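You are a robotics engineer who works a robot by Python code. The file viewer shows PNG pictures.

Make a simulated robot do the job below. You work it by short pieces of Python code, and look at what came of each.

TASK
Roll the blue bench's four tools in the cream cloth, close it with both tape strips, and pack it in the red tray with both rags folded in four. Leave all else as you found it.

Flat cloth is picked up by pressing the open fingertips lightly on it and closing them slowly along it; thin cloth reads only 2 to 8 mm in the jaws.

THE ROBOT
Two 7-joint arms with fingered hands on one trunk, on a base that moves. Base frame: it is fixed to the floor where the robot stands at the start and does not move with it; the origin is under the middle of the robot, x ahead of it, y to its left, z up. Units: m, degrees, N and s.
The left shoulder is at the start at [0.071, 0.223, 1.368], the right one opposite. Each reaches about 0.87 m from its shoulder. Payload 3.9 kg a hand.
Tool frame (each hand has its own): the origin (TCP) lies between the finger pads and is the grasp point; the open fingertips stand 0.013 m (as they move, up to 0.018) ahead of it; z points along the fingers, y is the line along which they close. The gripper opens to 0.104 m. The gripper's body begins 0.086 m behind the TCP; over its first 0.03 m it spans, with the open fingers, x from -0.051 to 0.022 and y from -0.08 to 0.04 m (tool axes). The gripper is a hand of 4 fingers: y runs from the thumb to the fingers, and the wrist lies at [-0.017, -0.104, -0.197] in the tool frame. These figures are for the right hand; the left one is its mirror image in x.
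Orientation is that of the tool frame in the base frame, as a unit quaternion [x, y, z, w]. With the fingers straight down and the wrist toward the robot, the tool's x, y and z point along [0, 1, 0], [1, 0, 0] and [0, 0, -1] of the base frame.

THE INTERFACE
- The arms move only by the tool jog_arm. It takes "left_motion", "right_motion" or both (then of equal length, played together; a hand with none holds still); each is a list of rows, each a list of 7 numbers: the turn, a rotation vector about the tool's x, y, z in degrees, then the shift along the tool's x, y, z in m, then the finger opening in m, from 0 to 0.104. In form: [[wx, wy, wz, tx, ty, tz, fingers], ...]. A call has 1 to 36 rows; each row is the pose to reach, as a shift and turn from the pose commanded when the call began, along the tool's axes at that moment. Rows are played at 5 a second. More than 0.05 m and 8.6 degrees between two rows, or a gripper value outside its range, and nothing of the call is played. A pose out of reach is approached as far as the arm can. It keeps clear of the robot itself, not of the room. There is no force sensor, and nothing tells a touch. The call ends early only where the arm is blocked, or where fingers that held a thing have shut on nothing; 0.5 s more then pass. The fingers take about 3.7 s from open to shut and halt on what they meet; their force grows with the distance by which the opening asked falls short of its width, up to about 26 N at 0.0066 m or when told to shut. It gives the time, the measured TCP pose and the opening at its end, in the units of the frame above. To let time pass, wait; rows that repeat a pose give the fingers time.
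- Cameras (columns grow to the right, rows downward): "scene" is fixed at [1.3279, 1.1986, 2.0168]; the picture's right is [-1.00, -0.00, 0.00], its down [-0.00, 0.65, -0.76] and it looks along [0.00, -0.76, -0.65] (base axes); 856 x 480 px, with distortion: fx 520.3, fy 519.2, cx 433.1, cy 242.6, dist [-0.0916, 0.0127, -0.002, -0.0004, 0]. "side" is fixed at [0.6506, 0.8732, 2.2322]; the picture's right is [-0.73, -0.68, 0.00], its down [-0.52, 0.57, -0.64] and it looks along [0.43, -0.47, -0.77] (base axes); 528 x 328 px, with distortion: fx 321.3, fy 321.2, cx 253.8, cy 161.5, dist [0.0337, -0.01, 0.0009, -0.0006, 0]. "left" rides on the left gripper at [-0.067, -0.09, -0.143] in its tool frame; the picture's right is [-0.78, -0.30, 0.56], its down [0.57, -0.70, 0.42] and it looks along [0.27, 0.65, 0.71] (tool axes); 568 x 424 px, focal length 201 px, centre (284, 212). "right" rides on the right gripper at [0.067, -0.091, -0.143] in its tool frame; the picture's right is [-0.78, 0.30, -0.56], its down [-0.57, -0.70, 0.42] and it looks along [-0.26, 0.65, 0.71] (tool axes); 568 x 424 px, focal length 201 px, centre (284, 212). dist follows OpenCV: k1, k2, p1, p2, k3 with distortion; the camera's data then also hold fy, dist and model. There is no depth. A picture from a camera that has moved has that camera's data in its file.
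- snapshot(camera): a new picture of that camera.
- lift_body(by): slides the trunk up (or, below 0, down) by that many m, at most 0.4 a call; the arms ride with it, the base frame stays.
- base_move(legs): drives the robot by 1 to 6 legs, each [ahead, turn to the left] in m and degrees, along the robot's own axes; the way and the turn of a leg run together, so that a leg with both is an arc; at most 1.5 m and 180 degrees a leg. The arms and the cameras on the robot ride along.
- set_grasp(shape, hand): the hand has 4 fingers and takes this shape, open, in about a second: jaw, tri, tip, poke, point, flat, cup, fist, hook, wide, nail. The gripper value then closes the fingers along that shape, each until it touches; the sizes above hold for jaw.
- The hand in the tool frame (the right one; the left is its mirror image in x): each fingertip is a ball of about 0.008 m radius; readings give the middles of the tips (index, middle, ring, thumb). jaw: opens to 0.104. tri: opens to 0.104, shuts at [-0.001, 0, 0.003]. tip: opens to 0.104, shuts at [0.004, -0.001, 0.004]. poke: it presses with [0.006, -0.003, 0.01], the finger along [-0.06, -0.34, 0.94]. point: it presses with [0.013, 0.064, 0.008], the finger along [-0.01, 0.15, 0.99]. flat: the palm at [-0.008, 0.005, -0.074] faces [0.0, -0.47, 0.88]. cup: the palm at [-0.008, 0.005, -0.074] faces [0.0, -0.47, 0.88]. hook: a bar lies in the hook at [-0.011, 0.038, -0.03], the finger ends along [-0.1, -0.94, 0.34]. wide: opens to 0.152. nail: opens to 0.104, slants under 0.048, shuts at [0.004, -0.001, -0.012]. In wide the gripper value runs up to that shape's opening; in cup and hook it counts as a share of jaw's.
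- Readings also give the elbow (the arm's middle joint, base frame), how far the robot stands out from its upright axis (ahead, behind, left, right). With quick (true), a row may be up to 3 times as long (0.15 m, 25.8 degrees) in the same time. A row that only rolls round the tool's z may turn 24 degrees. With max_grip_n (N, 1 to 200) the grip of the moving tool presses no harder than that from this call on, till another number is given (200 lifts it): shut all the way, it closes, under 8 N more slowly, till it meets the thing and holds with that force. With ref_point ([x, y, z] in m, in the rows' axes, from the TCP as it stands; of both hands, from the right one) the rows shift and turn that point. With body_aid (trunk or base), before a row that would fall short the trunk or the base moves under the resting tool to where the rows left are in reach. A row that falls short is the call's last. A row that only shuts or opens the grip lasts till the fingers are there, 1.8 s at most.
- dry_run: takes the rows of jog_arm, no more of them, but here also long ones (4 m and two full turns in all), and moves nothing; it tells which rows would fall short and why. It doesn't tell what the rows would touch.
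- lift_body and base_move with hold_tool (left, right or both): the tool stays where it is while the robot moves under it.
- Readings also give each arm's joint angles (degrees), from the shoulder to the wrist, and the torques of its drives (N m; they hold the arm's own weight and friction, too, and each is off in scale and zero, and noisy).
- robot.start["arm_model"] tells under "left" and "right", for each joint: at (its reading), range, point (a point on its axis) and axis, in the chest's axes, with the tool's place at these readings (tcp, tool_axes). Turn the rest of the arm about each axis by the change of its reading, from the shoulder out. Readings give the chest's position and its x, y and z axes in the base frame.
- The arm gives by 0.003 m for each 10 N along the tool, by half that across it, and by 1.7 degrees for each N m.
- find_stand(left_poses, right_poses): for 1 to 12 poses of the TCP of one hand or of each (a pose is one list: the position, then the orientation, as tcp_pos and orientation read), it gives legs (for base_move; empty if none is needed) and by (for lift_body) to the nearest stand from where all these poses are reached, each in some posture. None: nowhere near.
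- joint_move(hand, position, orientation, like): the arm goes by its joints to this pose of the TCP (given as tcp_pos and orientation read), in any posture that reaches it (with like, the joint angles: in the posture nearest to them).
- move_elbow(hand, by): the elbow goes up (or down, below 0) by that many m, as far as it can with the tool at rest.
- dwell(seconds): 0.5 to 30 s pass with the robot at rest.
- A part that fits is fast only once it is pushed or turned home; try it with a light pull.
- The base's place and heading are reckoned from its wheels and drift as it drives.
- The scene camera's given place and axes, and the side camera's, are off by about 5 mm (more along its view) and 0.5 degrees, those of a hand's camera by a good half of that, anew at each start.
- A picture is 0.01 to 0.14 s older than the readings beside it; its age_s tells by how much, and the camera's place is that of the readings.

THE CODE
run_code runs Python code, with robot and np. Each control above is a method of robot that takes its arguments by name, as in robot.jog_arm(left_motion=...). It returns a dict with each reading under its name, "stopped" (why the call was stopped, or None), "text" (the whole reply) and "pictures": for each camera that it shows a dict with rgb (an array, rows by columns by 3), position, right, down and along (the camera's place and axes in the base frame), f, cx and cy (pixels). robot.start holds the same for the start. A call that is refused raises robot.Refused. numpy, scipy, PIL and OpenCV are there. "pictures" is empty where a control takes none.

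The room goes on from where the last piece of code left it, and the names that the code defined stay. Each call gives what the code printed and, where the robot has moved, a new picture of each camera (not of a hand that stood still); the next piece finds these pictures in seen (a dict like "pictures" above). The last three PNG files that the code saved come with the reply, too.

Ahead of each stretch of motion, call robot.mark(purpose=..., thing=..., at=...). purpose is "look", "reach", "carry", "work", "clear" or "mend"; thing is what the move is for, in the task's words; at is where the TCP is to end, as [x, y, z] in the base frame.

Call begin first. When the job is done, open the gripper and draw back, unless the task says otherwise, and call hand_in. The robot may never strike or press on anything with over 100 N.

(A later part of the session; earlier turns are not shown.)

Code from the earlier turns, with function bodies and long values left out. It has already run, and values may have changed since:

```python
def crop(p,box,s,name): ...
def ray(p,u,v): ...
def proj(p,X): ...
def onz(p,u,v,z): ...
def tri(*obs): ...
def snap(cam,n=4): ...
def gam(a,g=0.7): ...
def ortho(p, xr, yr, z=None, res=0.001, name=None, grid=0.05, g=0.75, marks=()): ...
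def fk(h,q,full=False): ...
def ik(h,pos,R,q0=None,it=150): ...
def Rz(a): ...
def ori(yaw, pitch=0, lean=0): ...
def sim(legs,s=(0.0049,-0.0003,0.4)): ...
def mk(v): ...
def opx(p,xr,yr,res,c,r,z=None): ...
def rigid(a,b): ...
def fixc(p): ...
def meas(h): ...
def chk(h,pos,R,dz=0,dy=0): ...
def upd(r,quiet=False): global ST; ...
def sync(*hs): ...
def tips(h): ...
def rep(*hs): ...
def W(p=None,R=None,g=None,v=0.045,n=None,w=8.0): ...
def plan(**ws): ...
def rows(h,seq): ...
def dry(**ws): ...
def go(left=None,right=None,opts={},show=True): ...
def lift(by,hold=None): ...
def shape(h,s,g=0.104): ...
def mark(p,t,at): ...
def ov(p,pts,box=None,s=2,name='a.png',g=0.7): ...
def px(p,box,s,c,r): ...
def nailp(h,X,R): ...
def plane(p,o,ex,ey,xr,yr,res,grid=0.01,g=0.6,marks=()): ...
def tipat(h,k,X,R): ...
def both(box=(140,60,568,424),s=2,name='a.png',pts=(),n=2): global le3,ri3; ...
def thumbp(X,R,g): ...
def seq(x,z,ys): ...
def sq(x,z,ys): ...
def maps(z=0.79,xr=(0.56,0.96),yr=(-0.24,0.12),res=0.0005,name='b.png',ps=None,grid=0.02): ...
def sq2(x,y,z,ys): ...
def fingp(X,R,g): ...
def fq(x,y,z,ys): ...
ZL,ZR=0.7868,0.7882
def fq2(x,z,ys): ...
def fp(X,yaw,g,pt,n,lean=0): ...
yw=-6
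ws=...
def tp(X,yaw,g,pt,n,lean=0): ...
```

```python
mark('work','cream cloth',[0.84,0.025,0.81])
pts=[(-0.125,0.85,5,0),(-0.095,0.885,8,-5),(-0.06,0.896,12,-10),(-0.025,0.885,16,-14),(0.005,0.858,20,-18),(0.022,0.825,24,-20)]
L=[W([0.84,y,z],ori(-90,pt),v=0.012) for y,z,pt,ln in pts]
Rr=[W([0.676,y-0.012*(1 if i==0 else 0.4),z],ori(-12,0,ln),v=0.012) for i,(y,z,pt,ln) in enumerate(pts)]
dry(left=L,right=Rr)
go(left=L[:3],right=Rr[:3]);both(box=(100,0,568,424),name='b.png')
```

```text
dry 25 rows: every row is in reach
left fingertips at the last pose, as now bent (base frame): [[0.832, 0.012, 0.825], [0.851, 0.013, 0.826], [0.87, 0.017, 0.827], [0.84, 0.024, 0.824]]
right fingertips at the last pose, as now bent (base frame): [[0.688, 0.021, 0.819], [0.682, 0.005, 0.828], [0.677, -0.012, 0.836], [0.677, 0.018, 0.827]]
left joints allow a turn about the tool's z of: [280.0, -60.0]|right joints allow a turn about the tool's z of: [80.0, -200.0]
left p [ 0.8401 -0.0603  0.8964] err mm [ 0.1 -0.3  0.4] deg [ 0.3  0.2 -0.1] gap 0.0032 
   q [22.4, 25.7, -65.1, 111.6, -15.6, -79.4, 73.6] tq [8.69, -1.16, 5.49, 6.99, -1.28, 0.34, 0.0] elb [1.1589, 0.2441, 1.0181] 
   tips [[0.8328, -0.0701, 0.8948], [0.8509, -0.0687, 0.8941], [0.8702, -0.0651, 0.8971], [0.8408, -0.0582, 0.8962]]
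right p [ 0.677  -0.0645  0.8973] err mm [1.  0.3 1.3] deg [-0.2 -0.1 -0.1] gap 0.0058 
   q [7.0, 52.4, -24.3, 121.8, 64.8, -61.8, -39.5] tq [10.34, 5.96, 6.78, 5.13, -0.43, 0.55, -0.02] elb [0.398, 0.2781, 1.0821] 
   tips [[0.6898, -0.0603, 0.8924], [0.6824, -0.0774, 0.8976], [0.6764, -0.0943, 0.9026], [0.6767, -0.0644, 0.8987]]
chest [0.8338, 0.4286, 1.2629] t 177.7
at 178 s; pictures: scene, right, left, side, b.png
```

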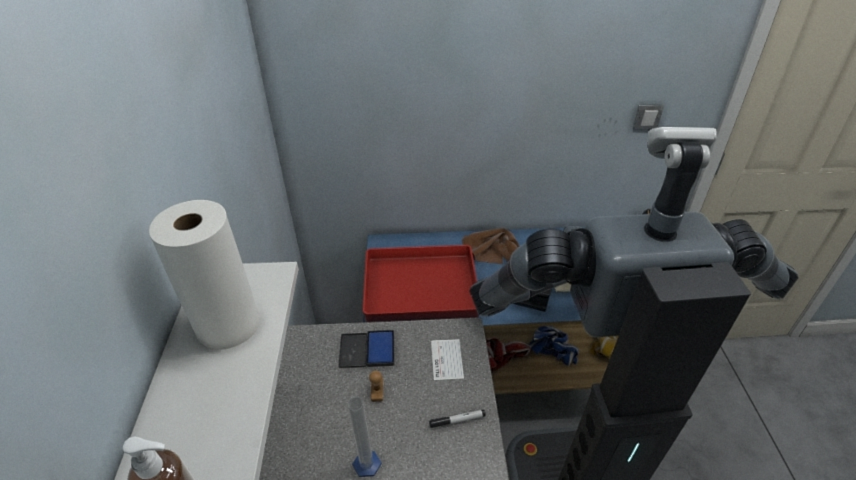

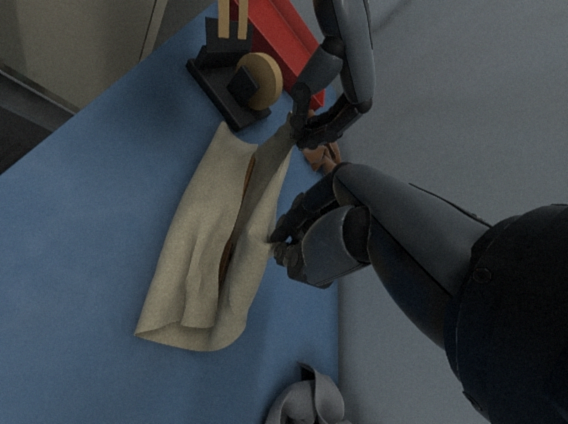

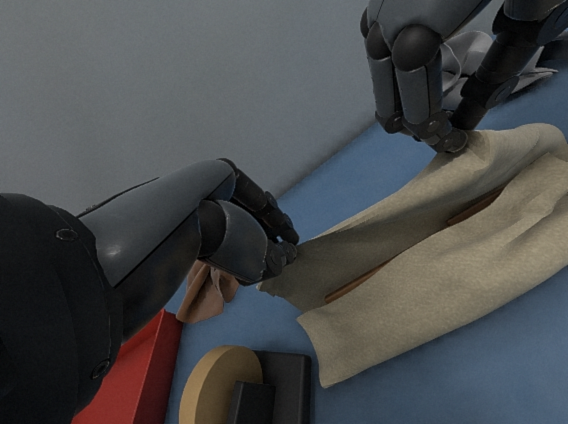

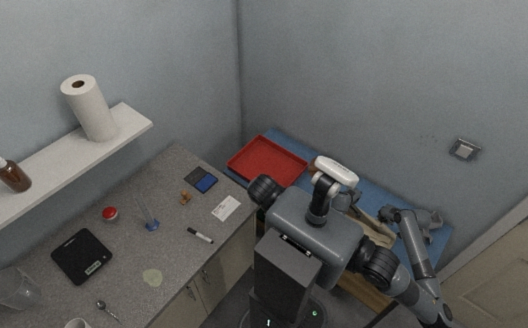

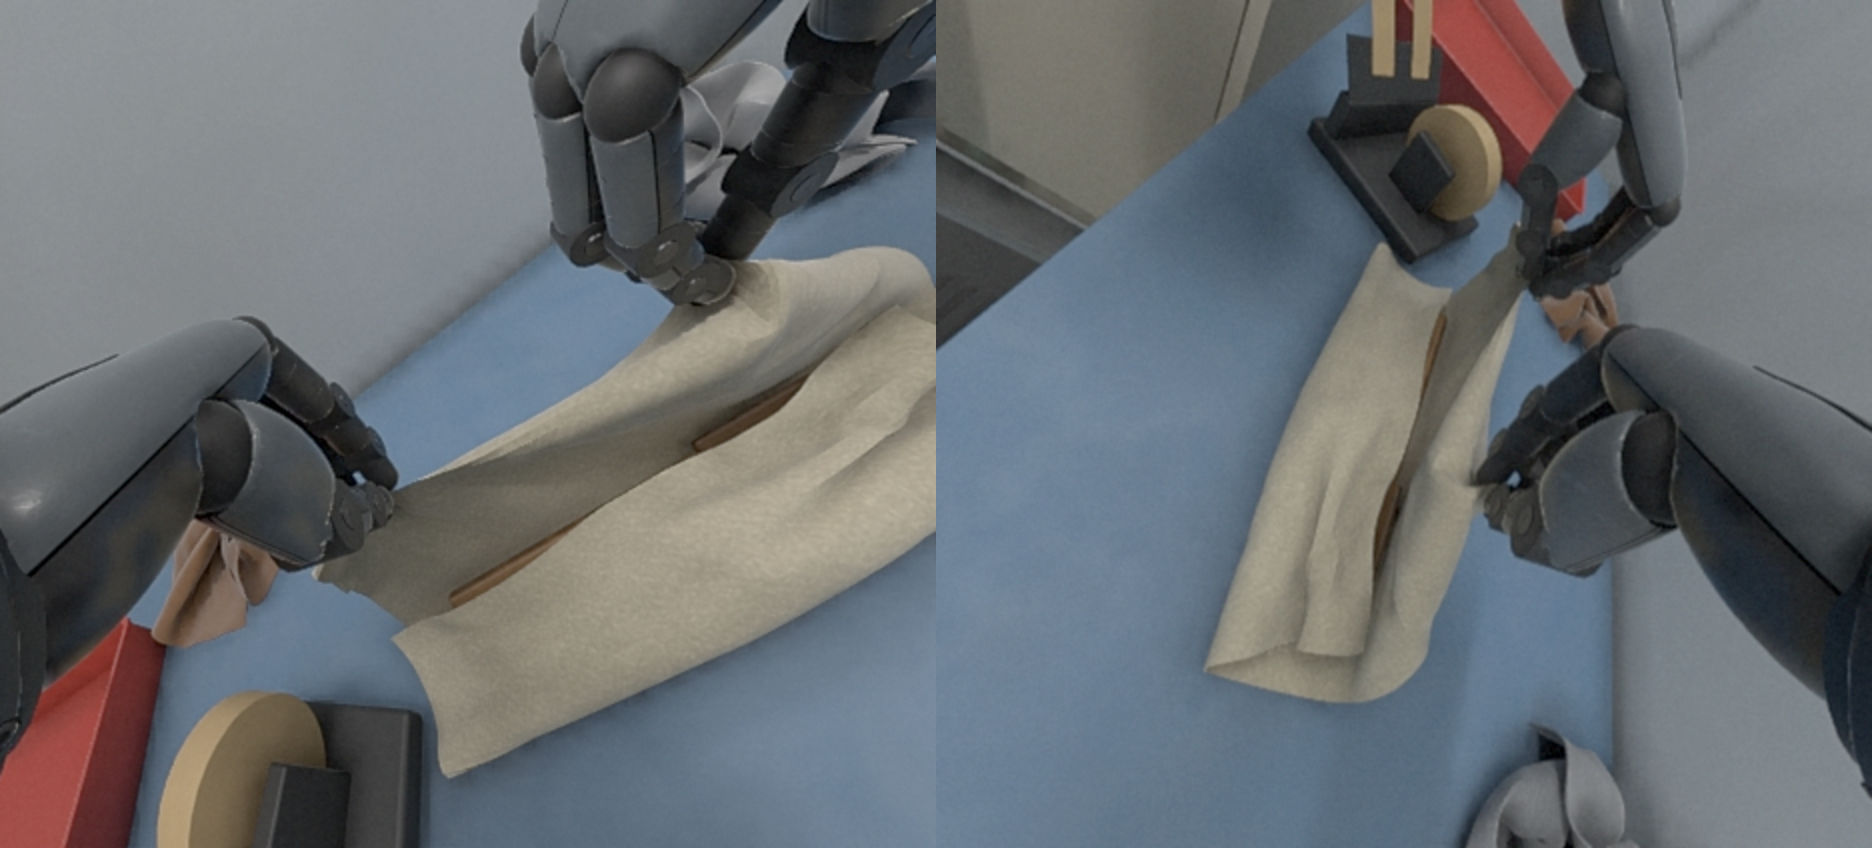

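```python
Rr=[W([0.674,y+0.002,z],ori(-12,0,ln),v=0.012) for i,(y,z,pt,ln) in enumerate(pts)]
go(left=L[3:],right=Rr[3:]);both(box=(100,0,568,424),n=3);maps(0.79,yr=(-0.14,0.12),xr=(0.54,0.94))
```

```text
left joints allow a turn about the tool's z of: [150.0, -70.0]|right joints allow a turn about the tool's z of: [60.0, -200.0]
left p [0.8403 0.0221 0.8247] err mm [ 0.3  0.1 -0.3] deg [ 0.1  0.2 -0. ] gap 0.0032 
   q [11.7, 30.0, -79.1, 105.8, -46.0, -73.2, 94.5] tq [5.61, -1.87, 3.71, 7.37, -1.2, -0.04, -0.01] elb [1.18, 0.307, 1.0061] 
   tips [[0.833, 0.0121, 0.8252], [0.8511, 0.0135, 0.8242], [0.8704, 0.0176, 0.8263], [0.841, 0.0241, 0.824]]
right p [0.6749 0.0243 0.8257] err mm [0.9 0.3 0.7] deg [-0.1 -0.   0.2] gap 0.0058 
   q [-16.2, 52.1, -29.3, 130.4, 40.0, -44.3, -42.2] tq [5.18, 4.54, 4.84, 6.67, -0.63, 0.67, 0.01] elb [0.3938, 0.3859, 1.0769] 
   tips [[0.6875, 0.0277, 0.8196], [0.6804, 0.0117, 0.8279], [0.6748, -0.0042, 0.8359], [0.6747, 0.0246, 0.8271]]
chest [0.834, 0.4285, 1.2632] t 180.9
at 181 s; pictures: scene, right, left, side, a.png, b.png
```

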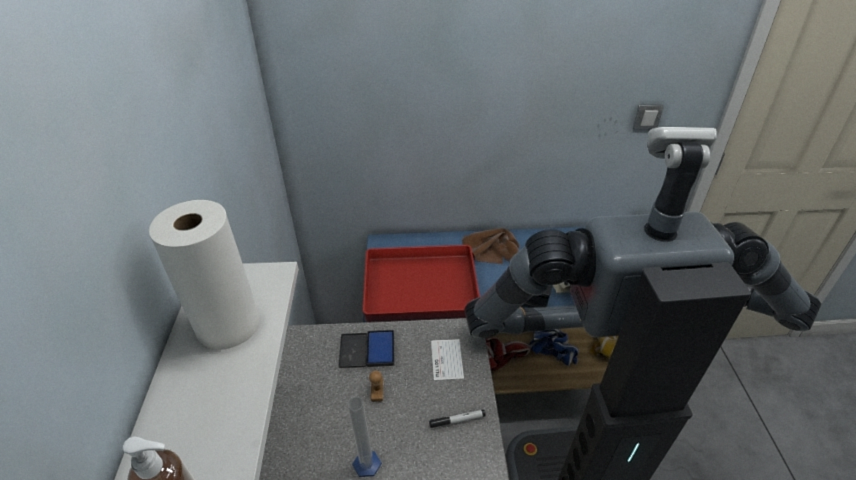

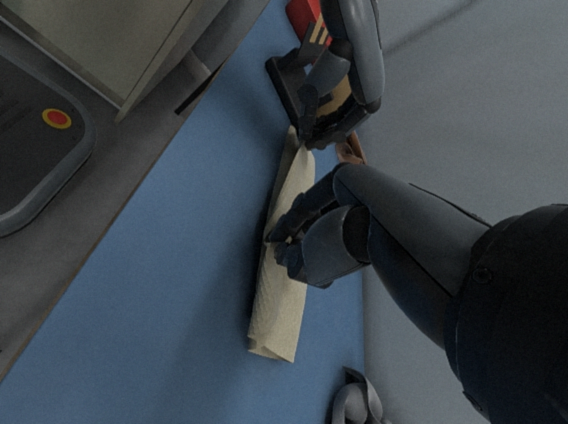

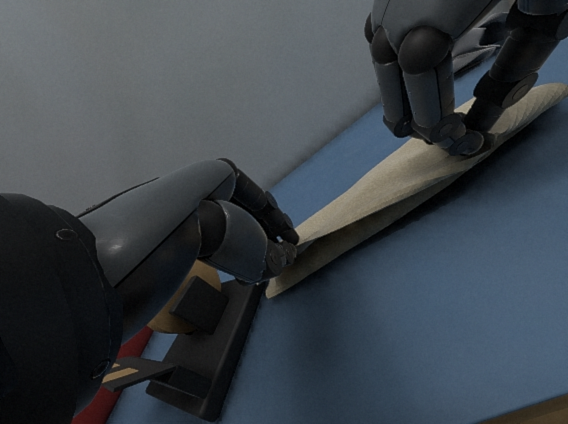

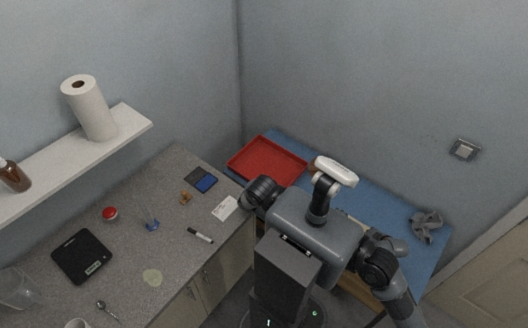

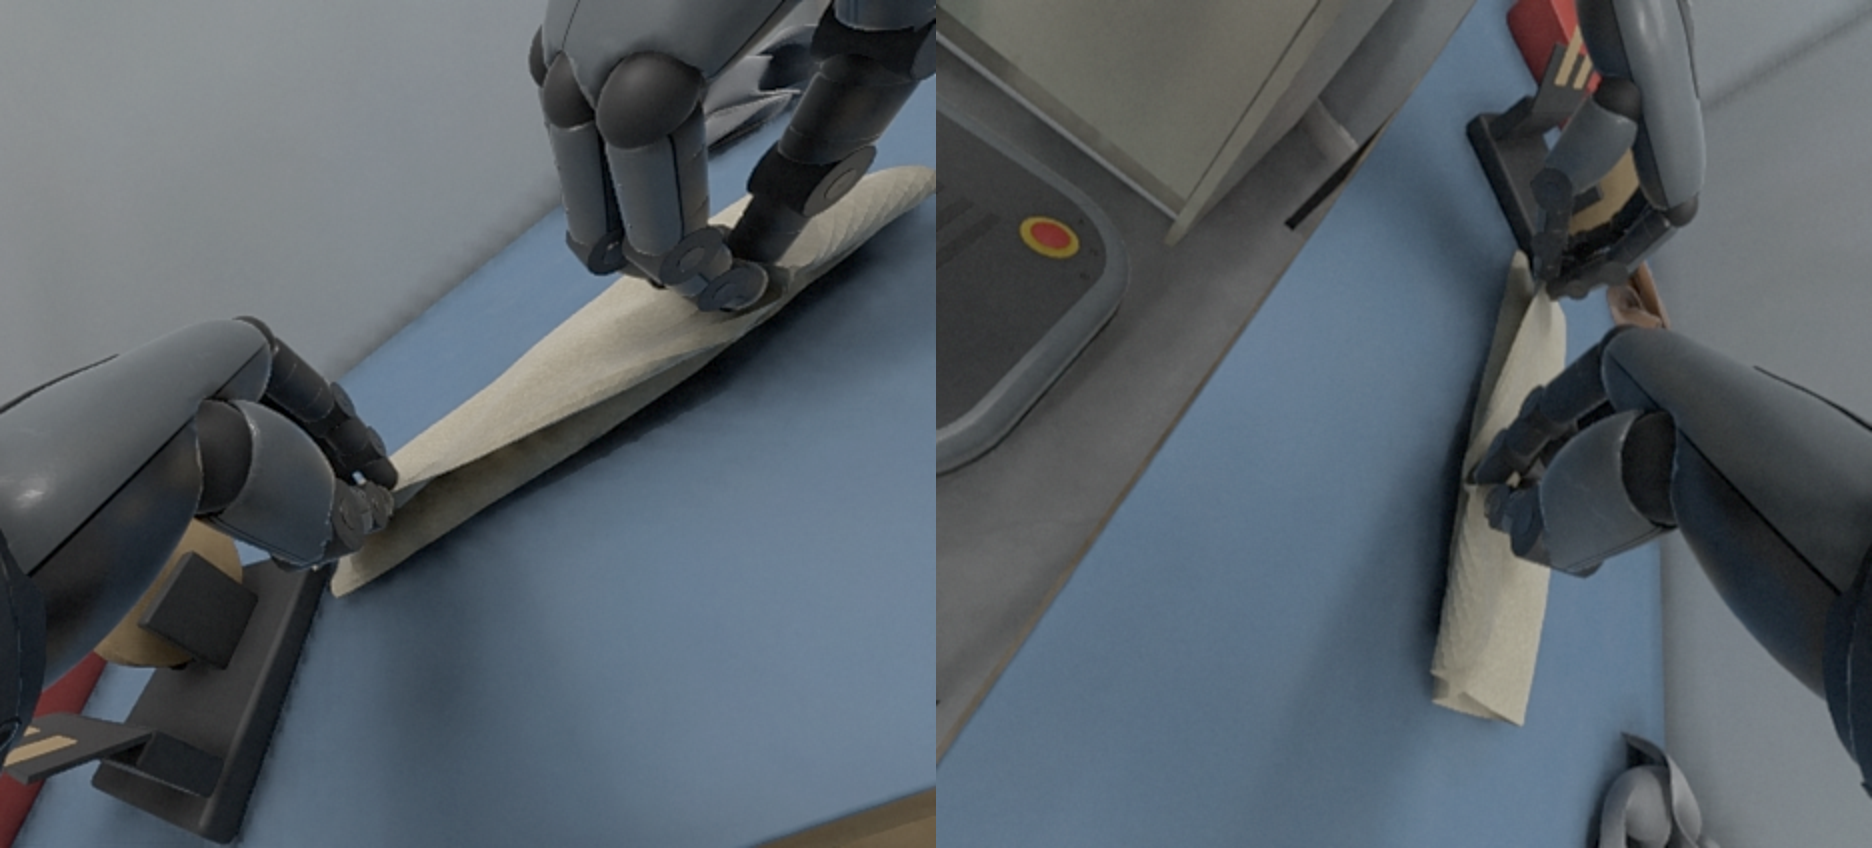

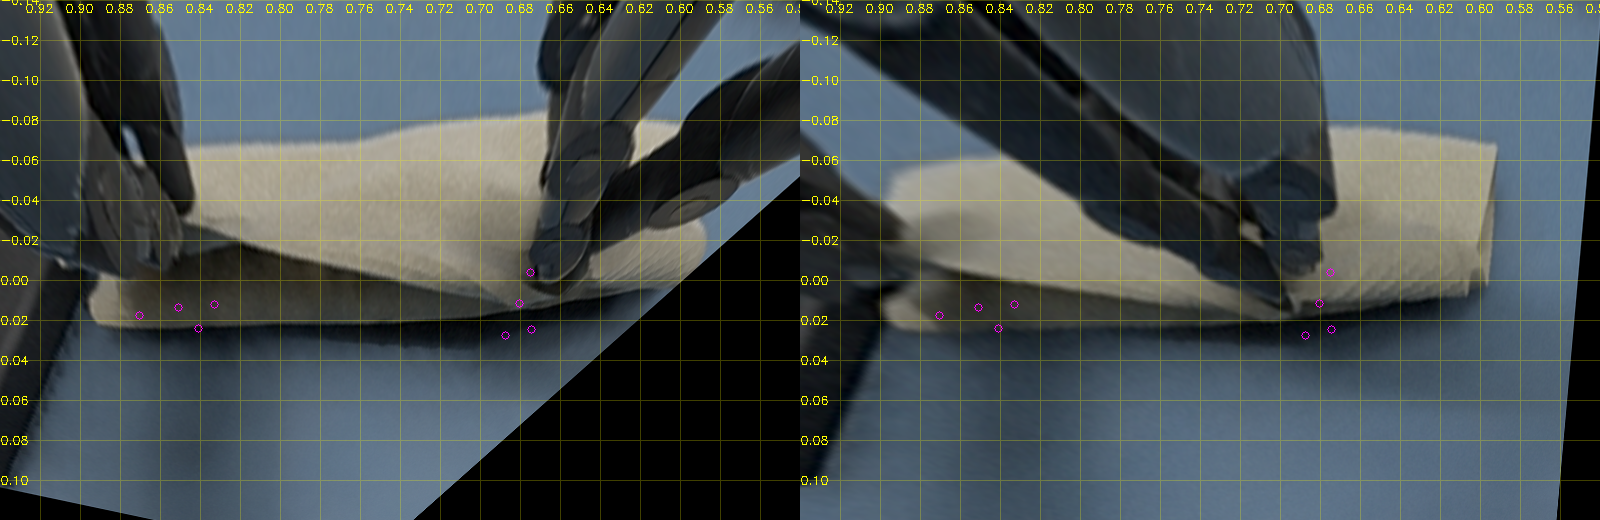

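```python
mark('work','cream cloth',[0.84,0.058,0.805])
L=[W([0.84,0.040,0.814],ori(-90,20),v=0.006),W([0.84,0.058,0.806],ori(-90,14),v=0.006)]
Rr=[W([0.674,0.040,0.814],ori(-12,0,-16)),W([0.674,0.054,0.806],ori(-12,0,-10))]
go(left=L,right=Rr);both(box=(100,0,568,424),n=3);maps(0.79,yr=(-0.14,0.12),xr=(0.54,0.94))
```

```text
left joints allow a turn about the tool's z of: [200.0, -70.0]|right joints allow a turn about the tool's z of: [70.0, -240.0]
left p [0.8405 0.0575 0.806 ] err mm [ 0.5 -0.5  0. ] deg [-0.1 -0.2 -0.1] gap 0.0032 
   q [9.4, 30.1, -79.5, 109.3, -37.8, -75.5, 89.5] tq [4.36, -2.32, 3.04, 7.27, -1.37, -0.02, 0.01] elb [1.1808, 0.32, 1.0042] 
   tips [[0.8332, 0.0476, 0.8047], [0.8513, 0.0491, 0.8041], [0.8706, 0.0528, 0.8071], [0.8412, 0.0596, 0.8057]]
right p [0.6746 0.0537 0.8067] err mm [ 0.6 -0.3  0.7] deg [-0.2 -0.1  0.2] gap 0.0058 
   q [-14.9, 54.5, -30.0, 129.1, 50.4, -47.2, -42.1] tq [4.59, 5.85, 5.07, 6.83, -0.53, 0.61, 0.04] elb [0.387, 0.378, 1.0859] 
   tips [[0.6874, 0.058, 0.8017], [0.6801, 0.0409, 0.8069], [0.6742, 0.0239, 0.812], [0.6743, 0.0538, 0.8081]]
chest [0.8339, 0.4282, 1.2637] t 182.8
at 183 s; pictures: scene, right, left, side, a.png, b.png
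```

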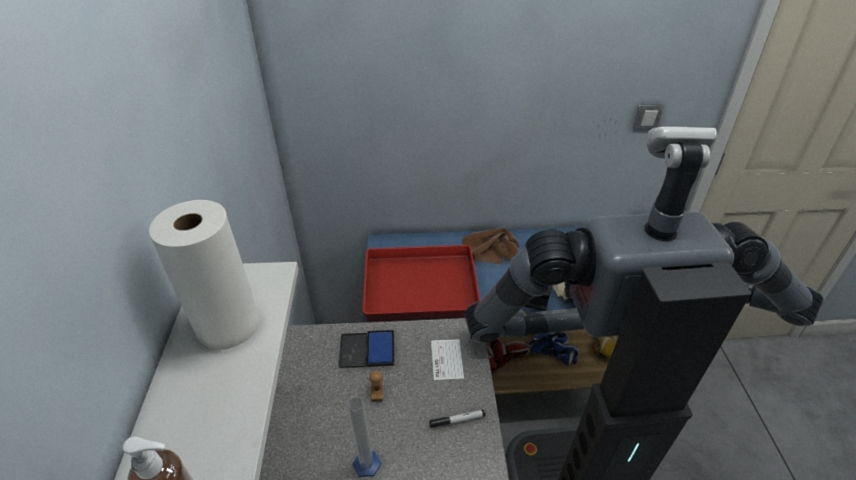

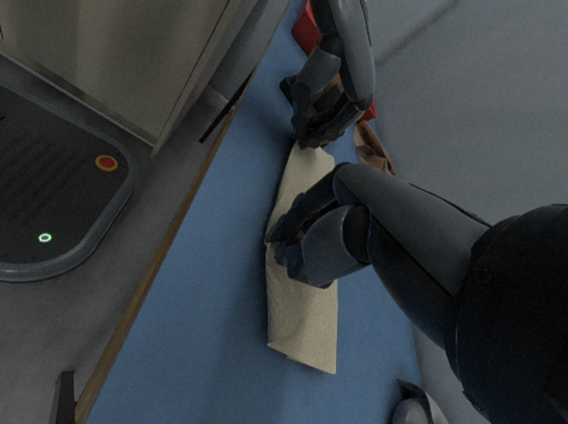

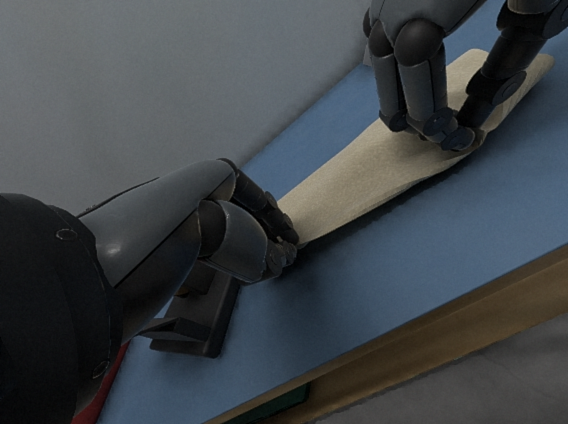

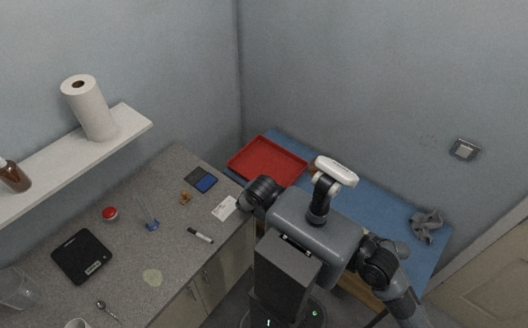

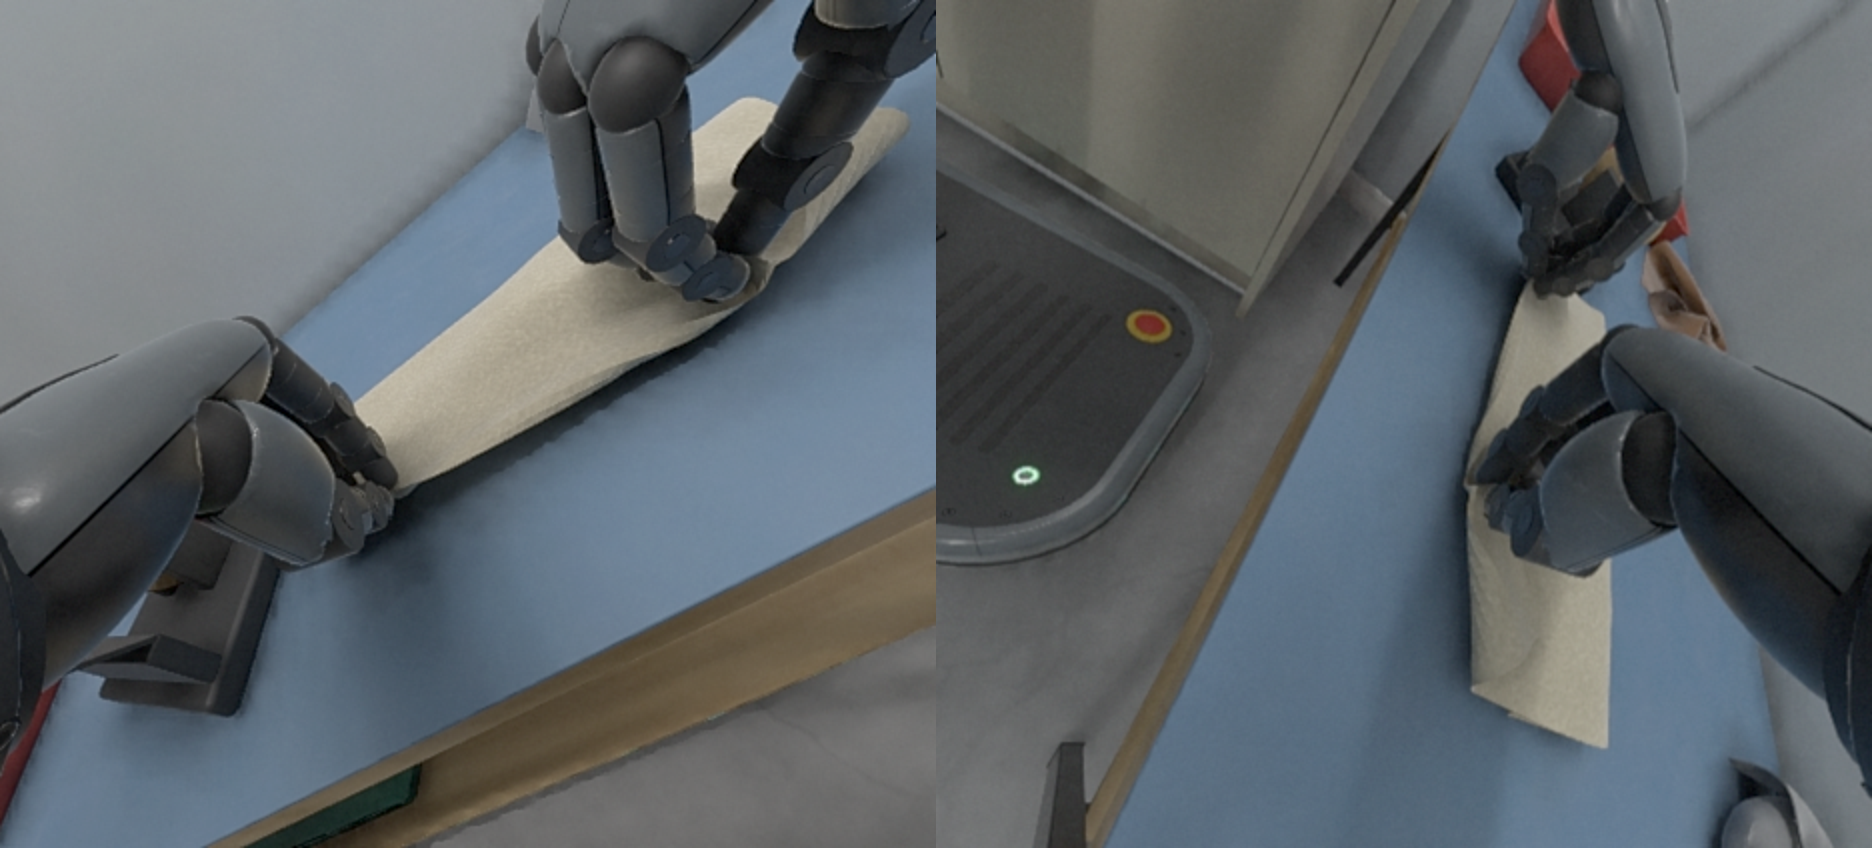

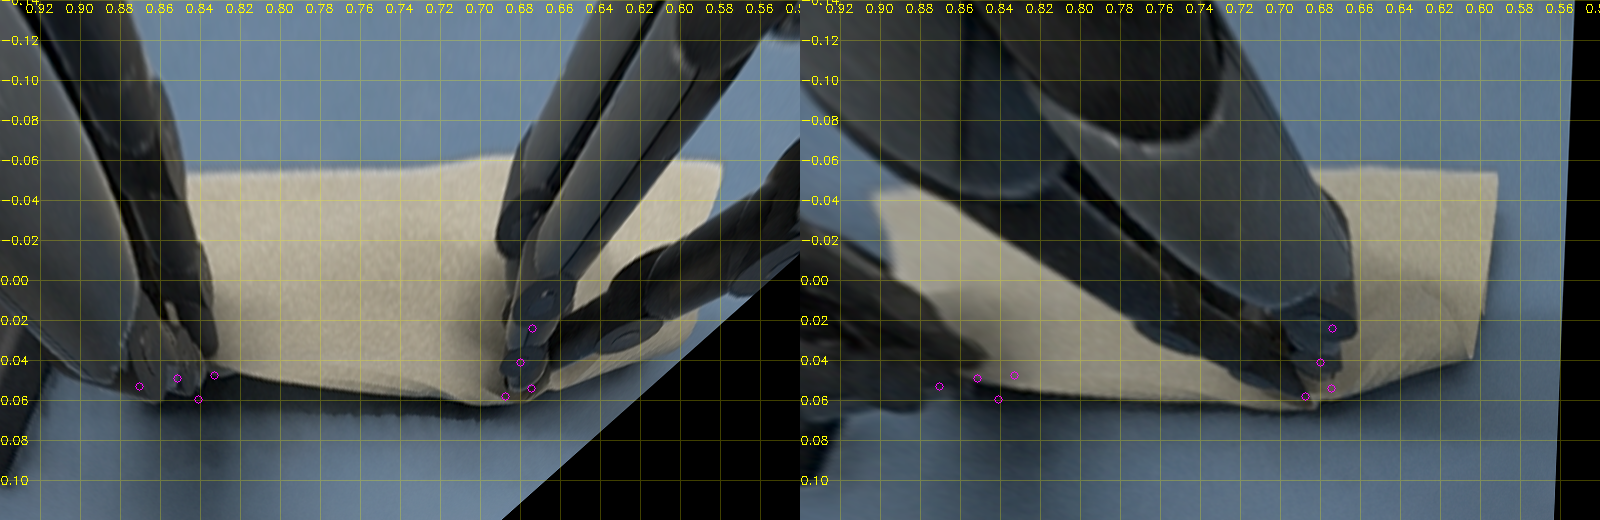

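```python
mark('clear','cream cloth',[0.80,0.03,0.87])
L=[W([0.84,0.058,0.799],ori(-90,10),n=2),W([0.84,0.060,0.801],g=0.018,n=3),W([0.84,0.062,0.82],g=0.03,v=0.01),W([0.80,0.03,0.87],ori(-90,5),0.07,v=0.03)]
Rr=[W([0.673,0.053,0.799],ori(-12,0,-8)),W([0.671,0.053,0.801],g=0.018),W([0.668,0.053,0.82],g=0.024),W([0.57,-0.03,0.86],ori(-12,10,0),0.03)]
dry(left=L,right=Rr)
go(left=L,right=Rr);both(box=(100,0,568,424),n=3);maps(0.79,yr=(-0.14,0.12),xr=(0.54,0.94))
```

```text
dry 10 rows: every row is in reach
left fingertips at the last pose, as now bent (base frame): [[0.792, 0.02, 0.867], [0.811, 0.021, 0.868], [0.83, 0.025, 0.871], [0.8, 0.032, 0.87]]
right fingertips at the last pose, as now bent (base frame): [[0.584, -0.025, 0.859], [0.576, -0.042, 0.86], [0.57, -0.061, 0.862], [0.57, -0.03, 0.862]]
left joints allow a turn about the tool's z of: [290.0, -50.0]|right joints allow a turn about the tool's z of: [180.0, -150.0]
left p [0.8006 0.0294 0.87  ] err mm [ 0.6 -0.6  0. ] deg [-0.   0.2  0.1] gap 0.0698 
   q [15.3, 19.6, -71.9, 114.0, -20.3, -87.8, 74.7] tq [6.72, -3.35, 4.11, 7.19, -1.34, 0.3, 0.04] elb [1.1311, 0.282, 0.993] 
   tips [[0.7901, -0.0134, 0.8696], [0.8124, -0.0133, 0.8699], [0.8342, -0.0127, 0.8725], [0.801, 0.0726, 0.8642]]
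right p [ 0.5703 -0.0298  0.861 ] err mm [0.3 0.2 1. ] deg [-0.1  0.1  0.1] gap 0.0288 
   q [-3.3, 60.9, -11.3, 108.2, 100.2, -62.4, -67.1] tq [8.01, 9.86, 7.74, 4.2, 0.06, 0.34, 0.03] elb [0.3661, 0.3189, 1.115] 
   tips [[0.5954, -0.0257, 0.861], [0.5913, -0.0453, 0.8616], [0.5855, -0.0643, 0.8651], [0.5486, -0.0259, 0.8537]]
chest [0.8341, 0.4284, 1.2621] t 186.4
at 186 s; pictures: scene, right, left, side, a.png, b.png
```

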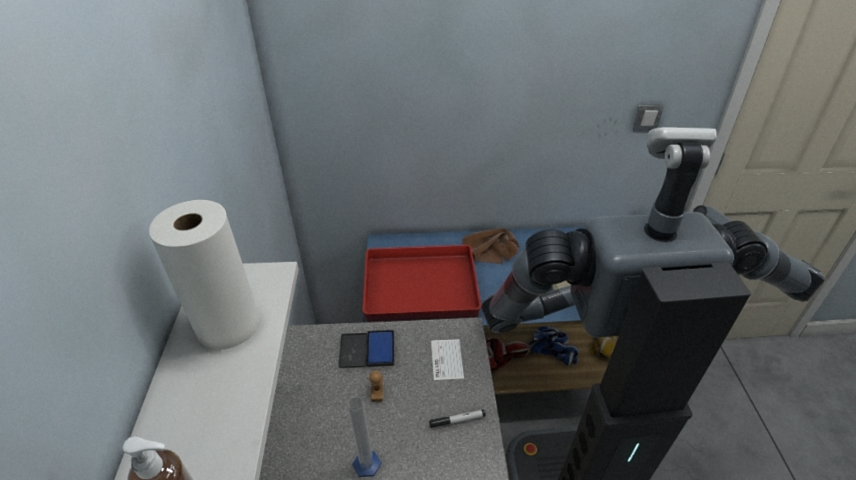

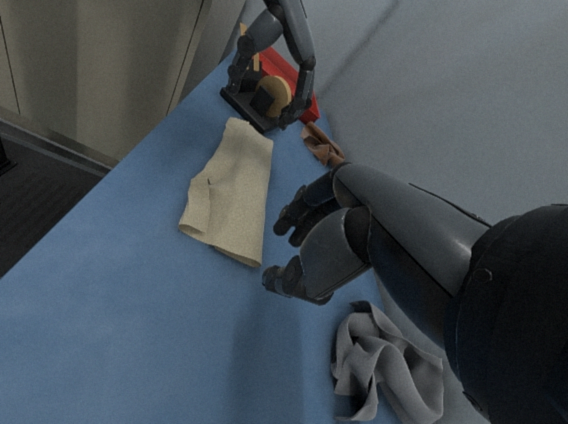

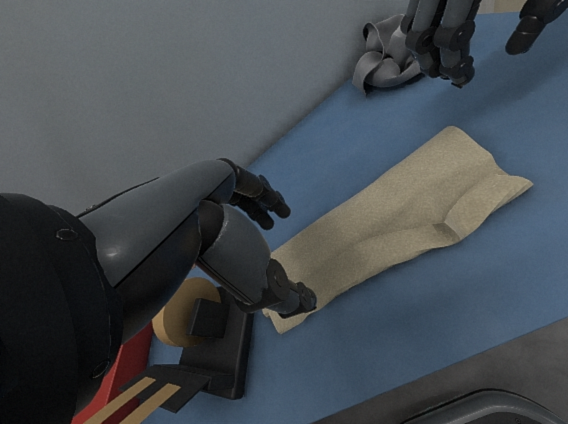

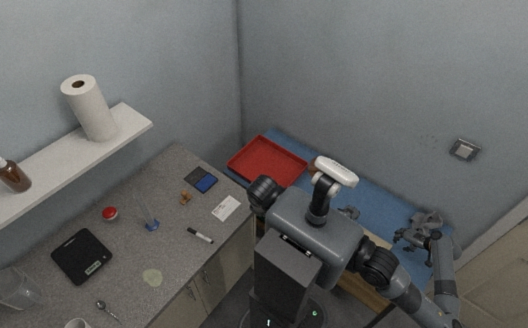

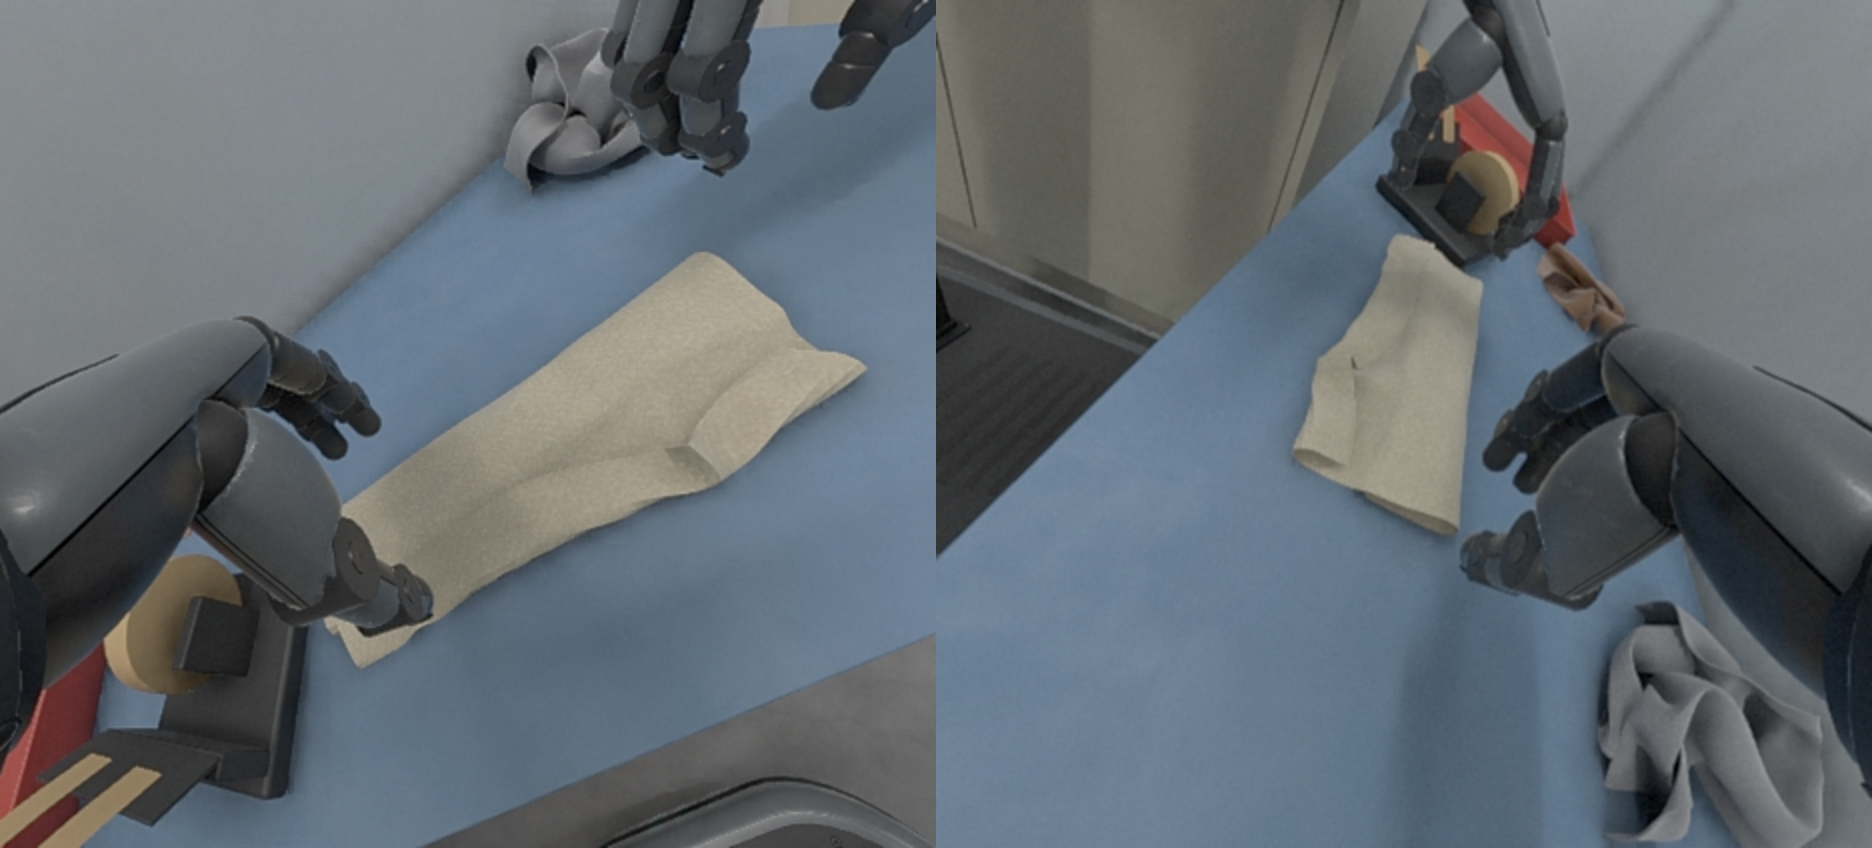

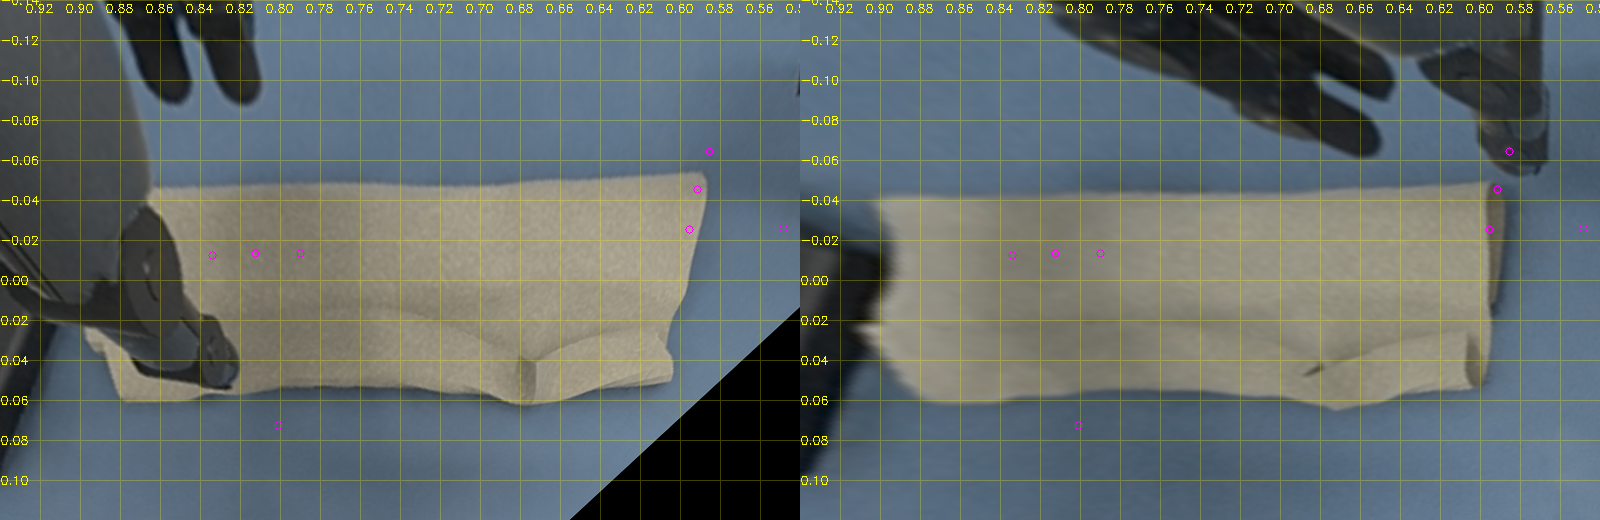

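```python
rep()
```

```text
left p [0.8006 0.0294 0.87  ] err mm [ 0.6 -0.6  0. ] deg [-0.   0.2  0.1] gap 0.0698 
   q [15.3, 19.6, -71.9, 114.0, -20.3, -87.8, 74.7] tq [6.72, -3.35, 4.11, 7.19, -1.34, 0.3, 0.04] elb [1.1311, 0.282, 0.993] 
   tips [[0.7901, -0.0134, 0.8696], [0.8124, -0.0133, 0.8699], [0.8342, -0.0127, 0.8725], [0.801, 0.0726, 0.8642]]
right p [ 0.5703 -0.0298  0.861 ] err mm [0.3 0.2 1. ] deg [-0.1  0.1  0.1] gap 0.0288 
   q [-3.3, 60.9, -11.3, 108.2, 100.2, -62.4, -67.1] tq [8.01, 9.86, 7.74, 4.2, 0.06, 0.34, 0.03] elb [0.3661, 0.3189, 1.115] 
   tips [[0.5954, -0.0257, 0.861], [0.5913, -0.0453, 0.8616], [0.5855, -0.0643, 0.8651], [0.5486, -0.0259, 0.8537]]
chest [0.8341, 0.4284, 1.2621] t 186.4
at 186 s; pictures: none, as the robot has not moved
```

```python
le3=snap('left',3);ri3=snap('right',3)
ov(le3,[],None,2,'a.png');ov(ri3,[],None,2,'b.png')
maps(0.795,(0.54,1.08),(-0.12,0.14),res=0.0007,name='c.png')
```

```text
at 186 s; pictures: a.png, b.png, c.png
```

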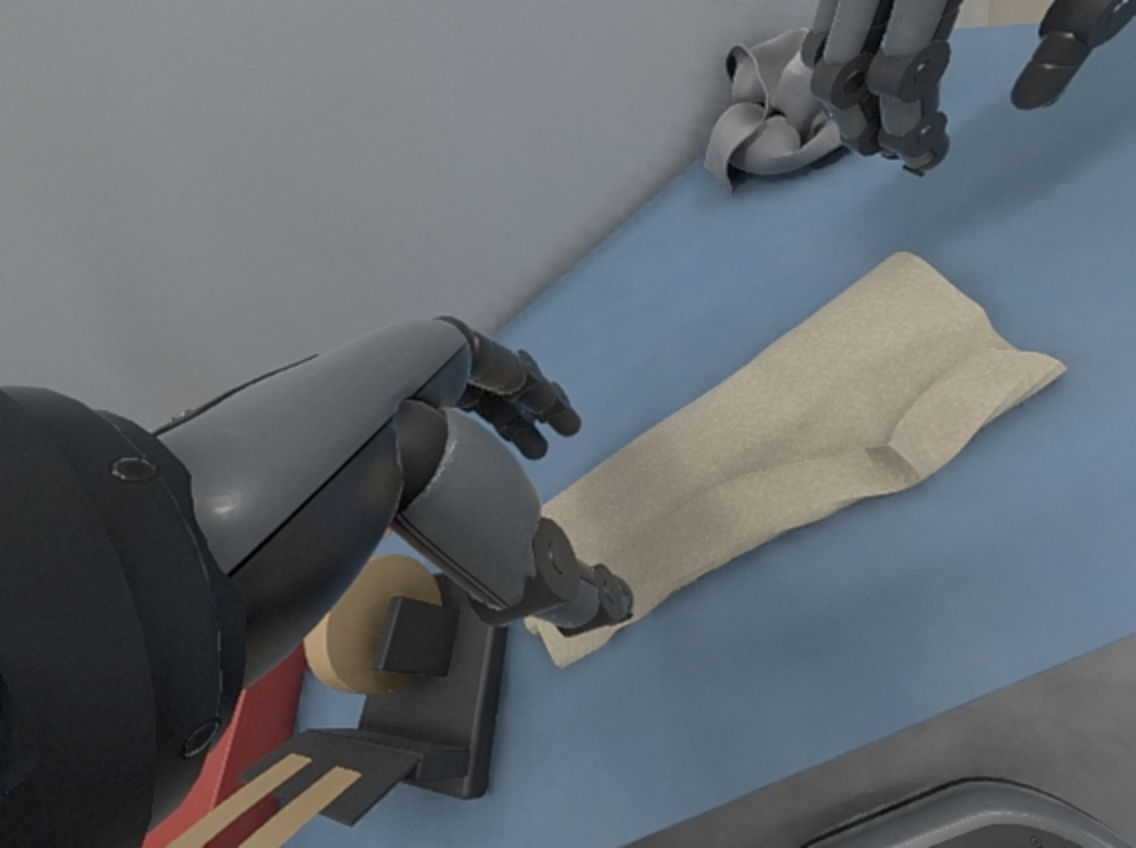

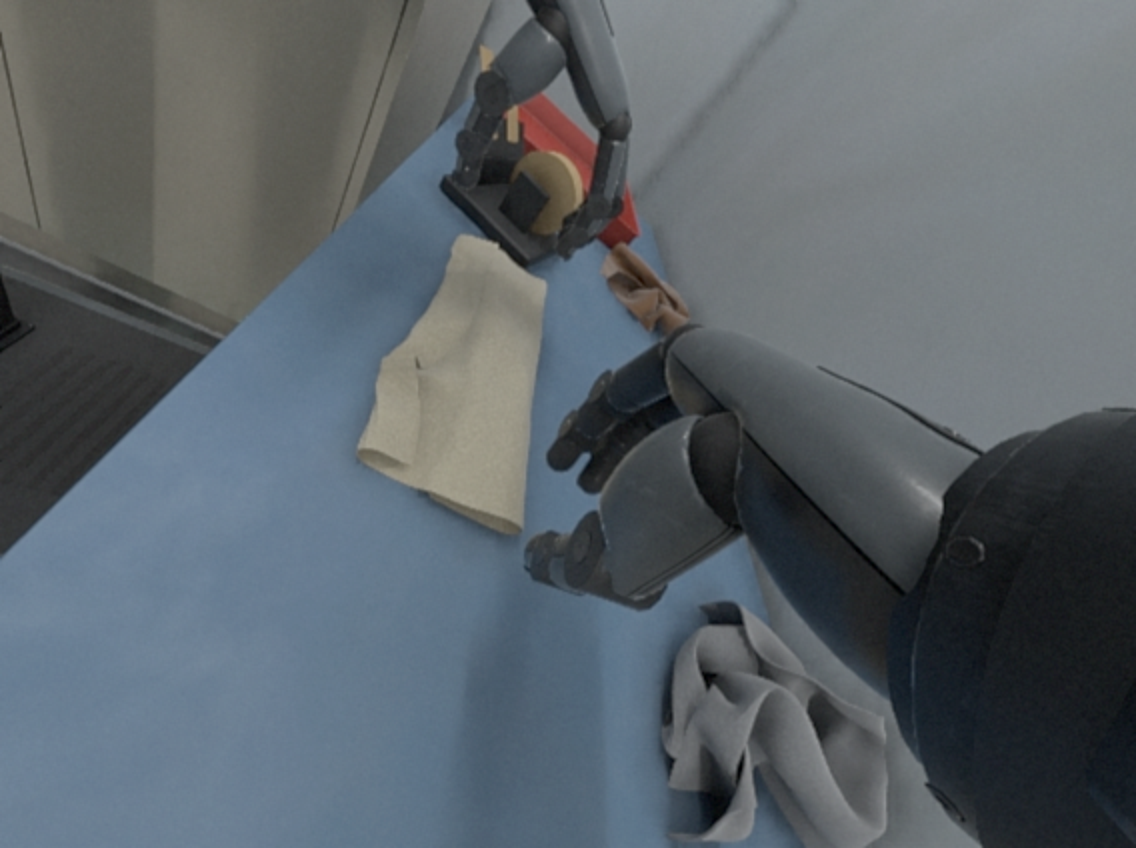

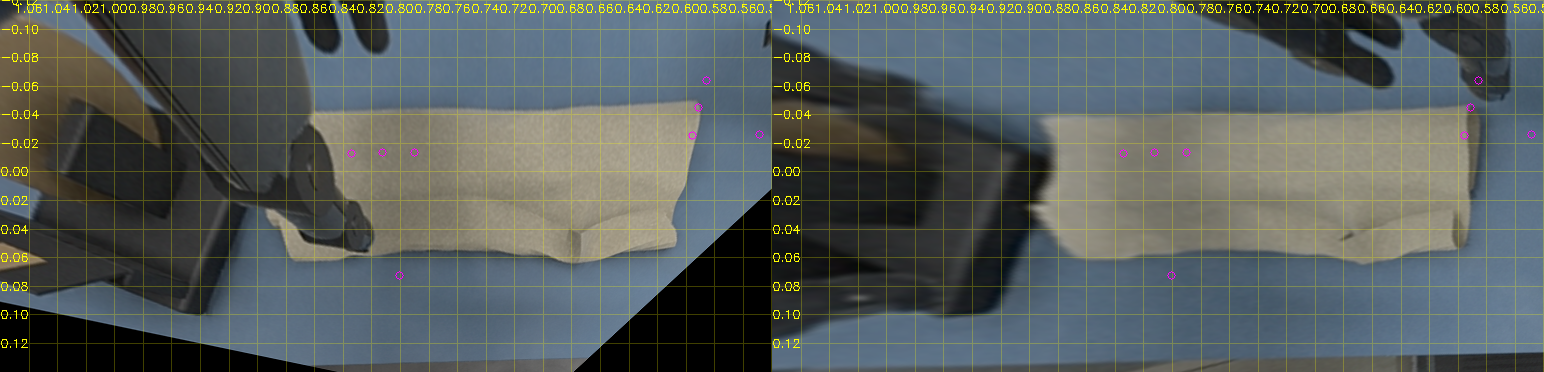

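```python
le3=snap('left',8);ri3=snap('right',8)
ov(ri3,[],(160,105,290,280),6,'a.png',g=1.0);ov(le3,[],(380,115,550,270),6,'b.png',g=1.0);ov(le3,[],(240,210,460,345),5,'c.png',g=1.0)
```

```text
at 186 s; pictures: a.png, b.png, c.png
```

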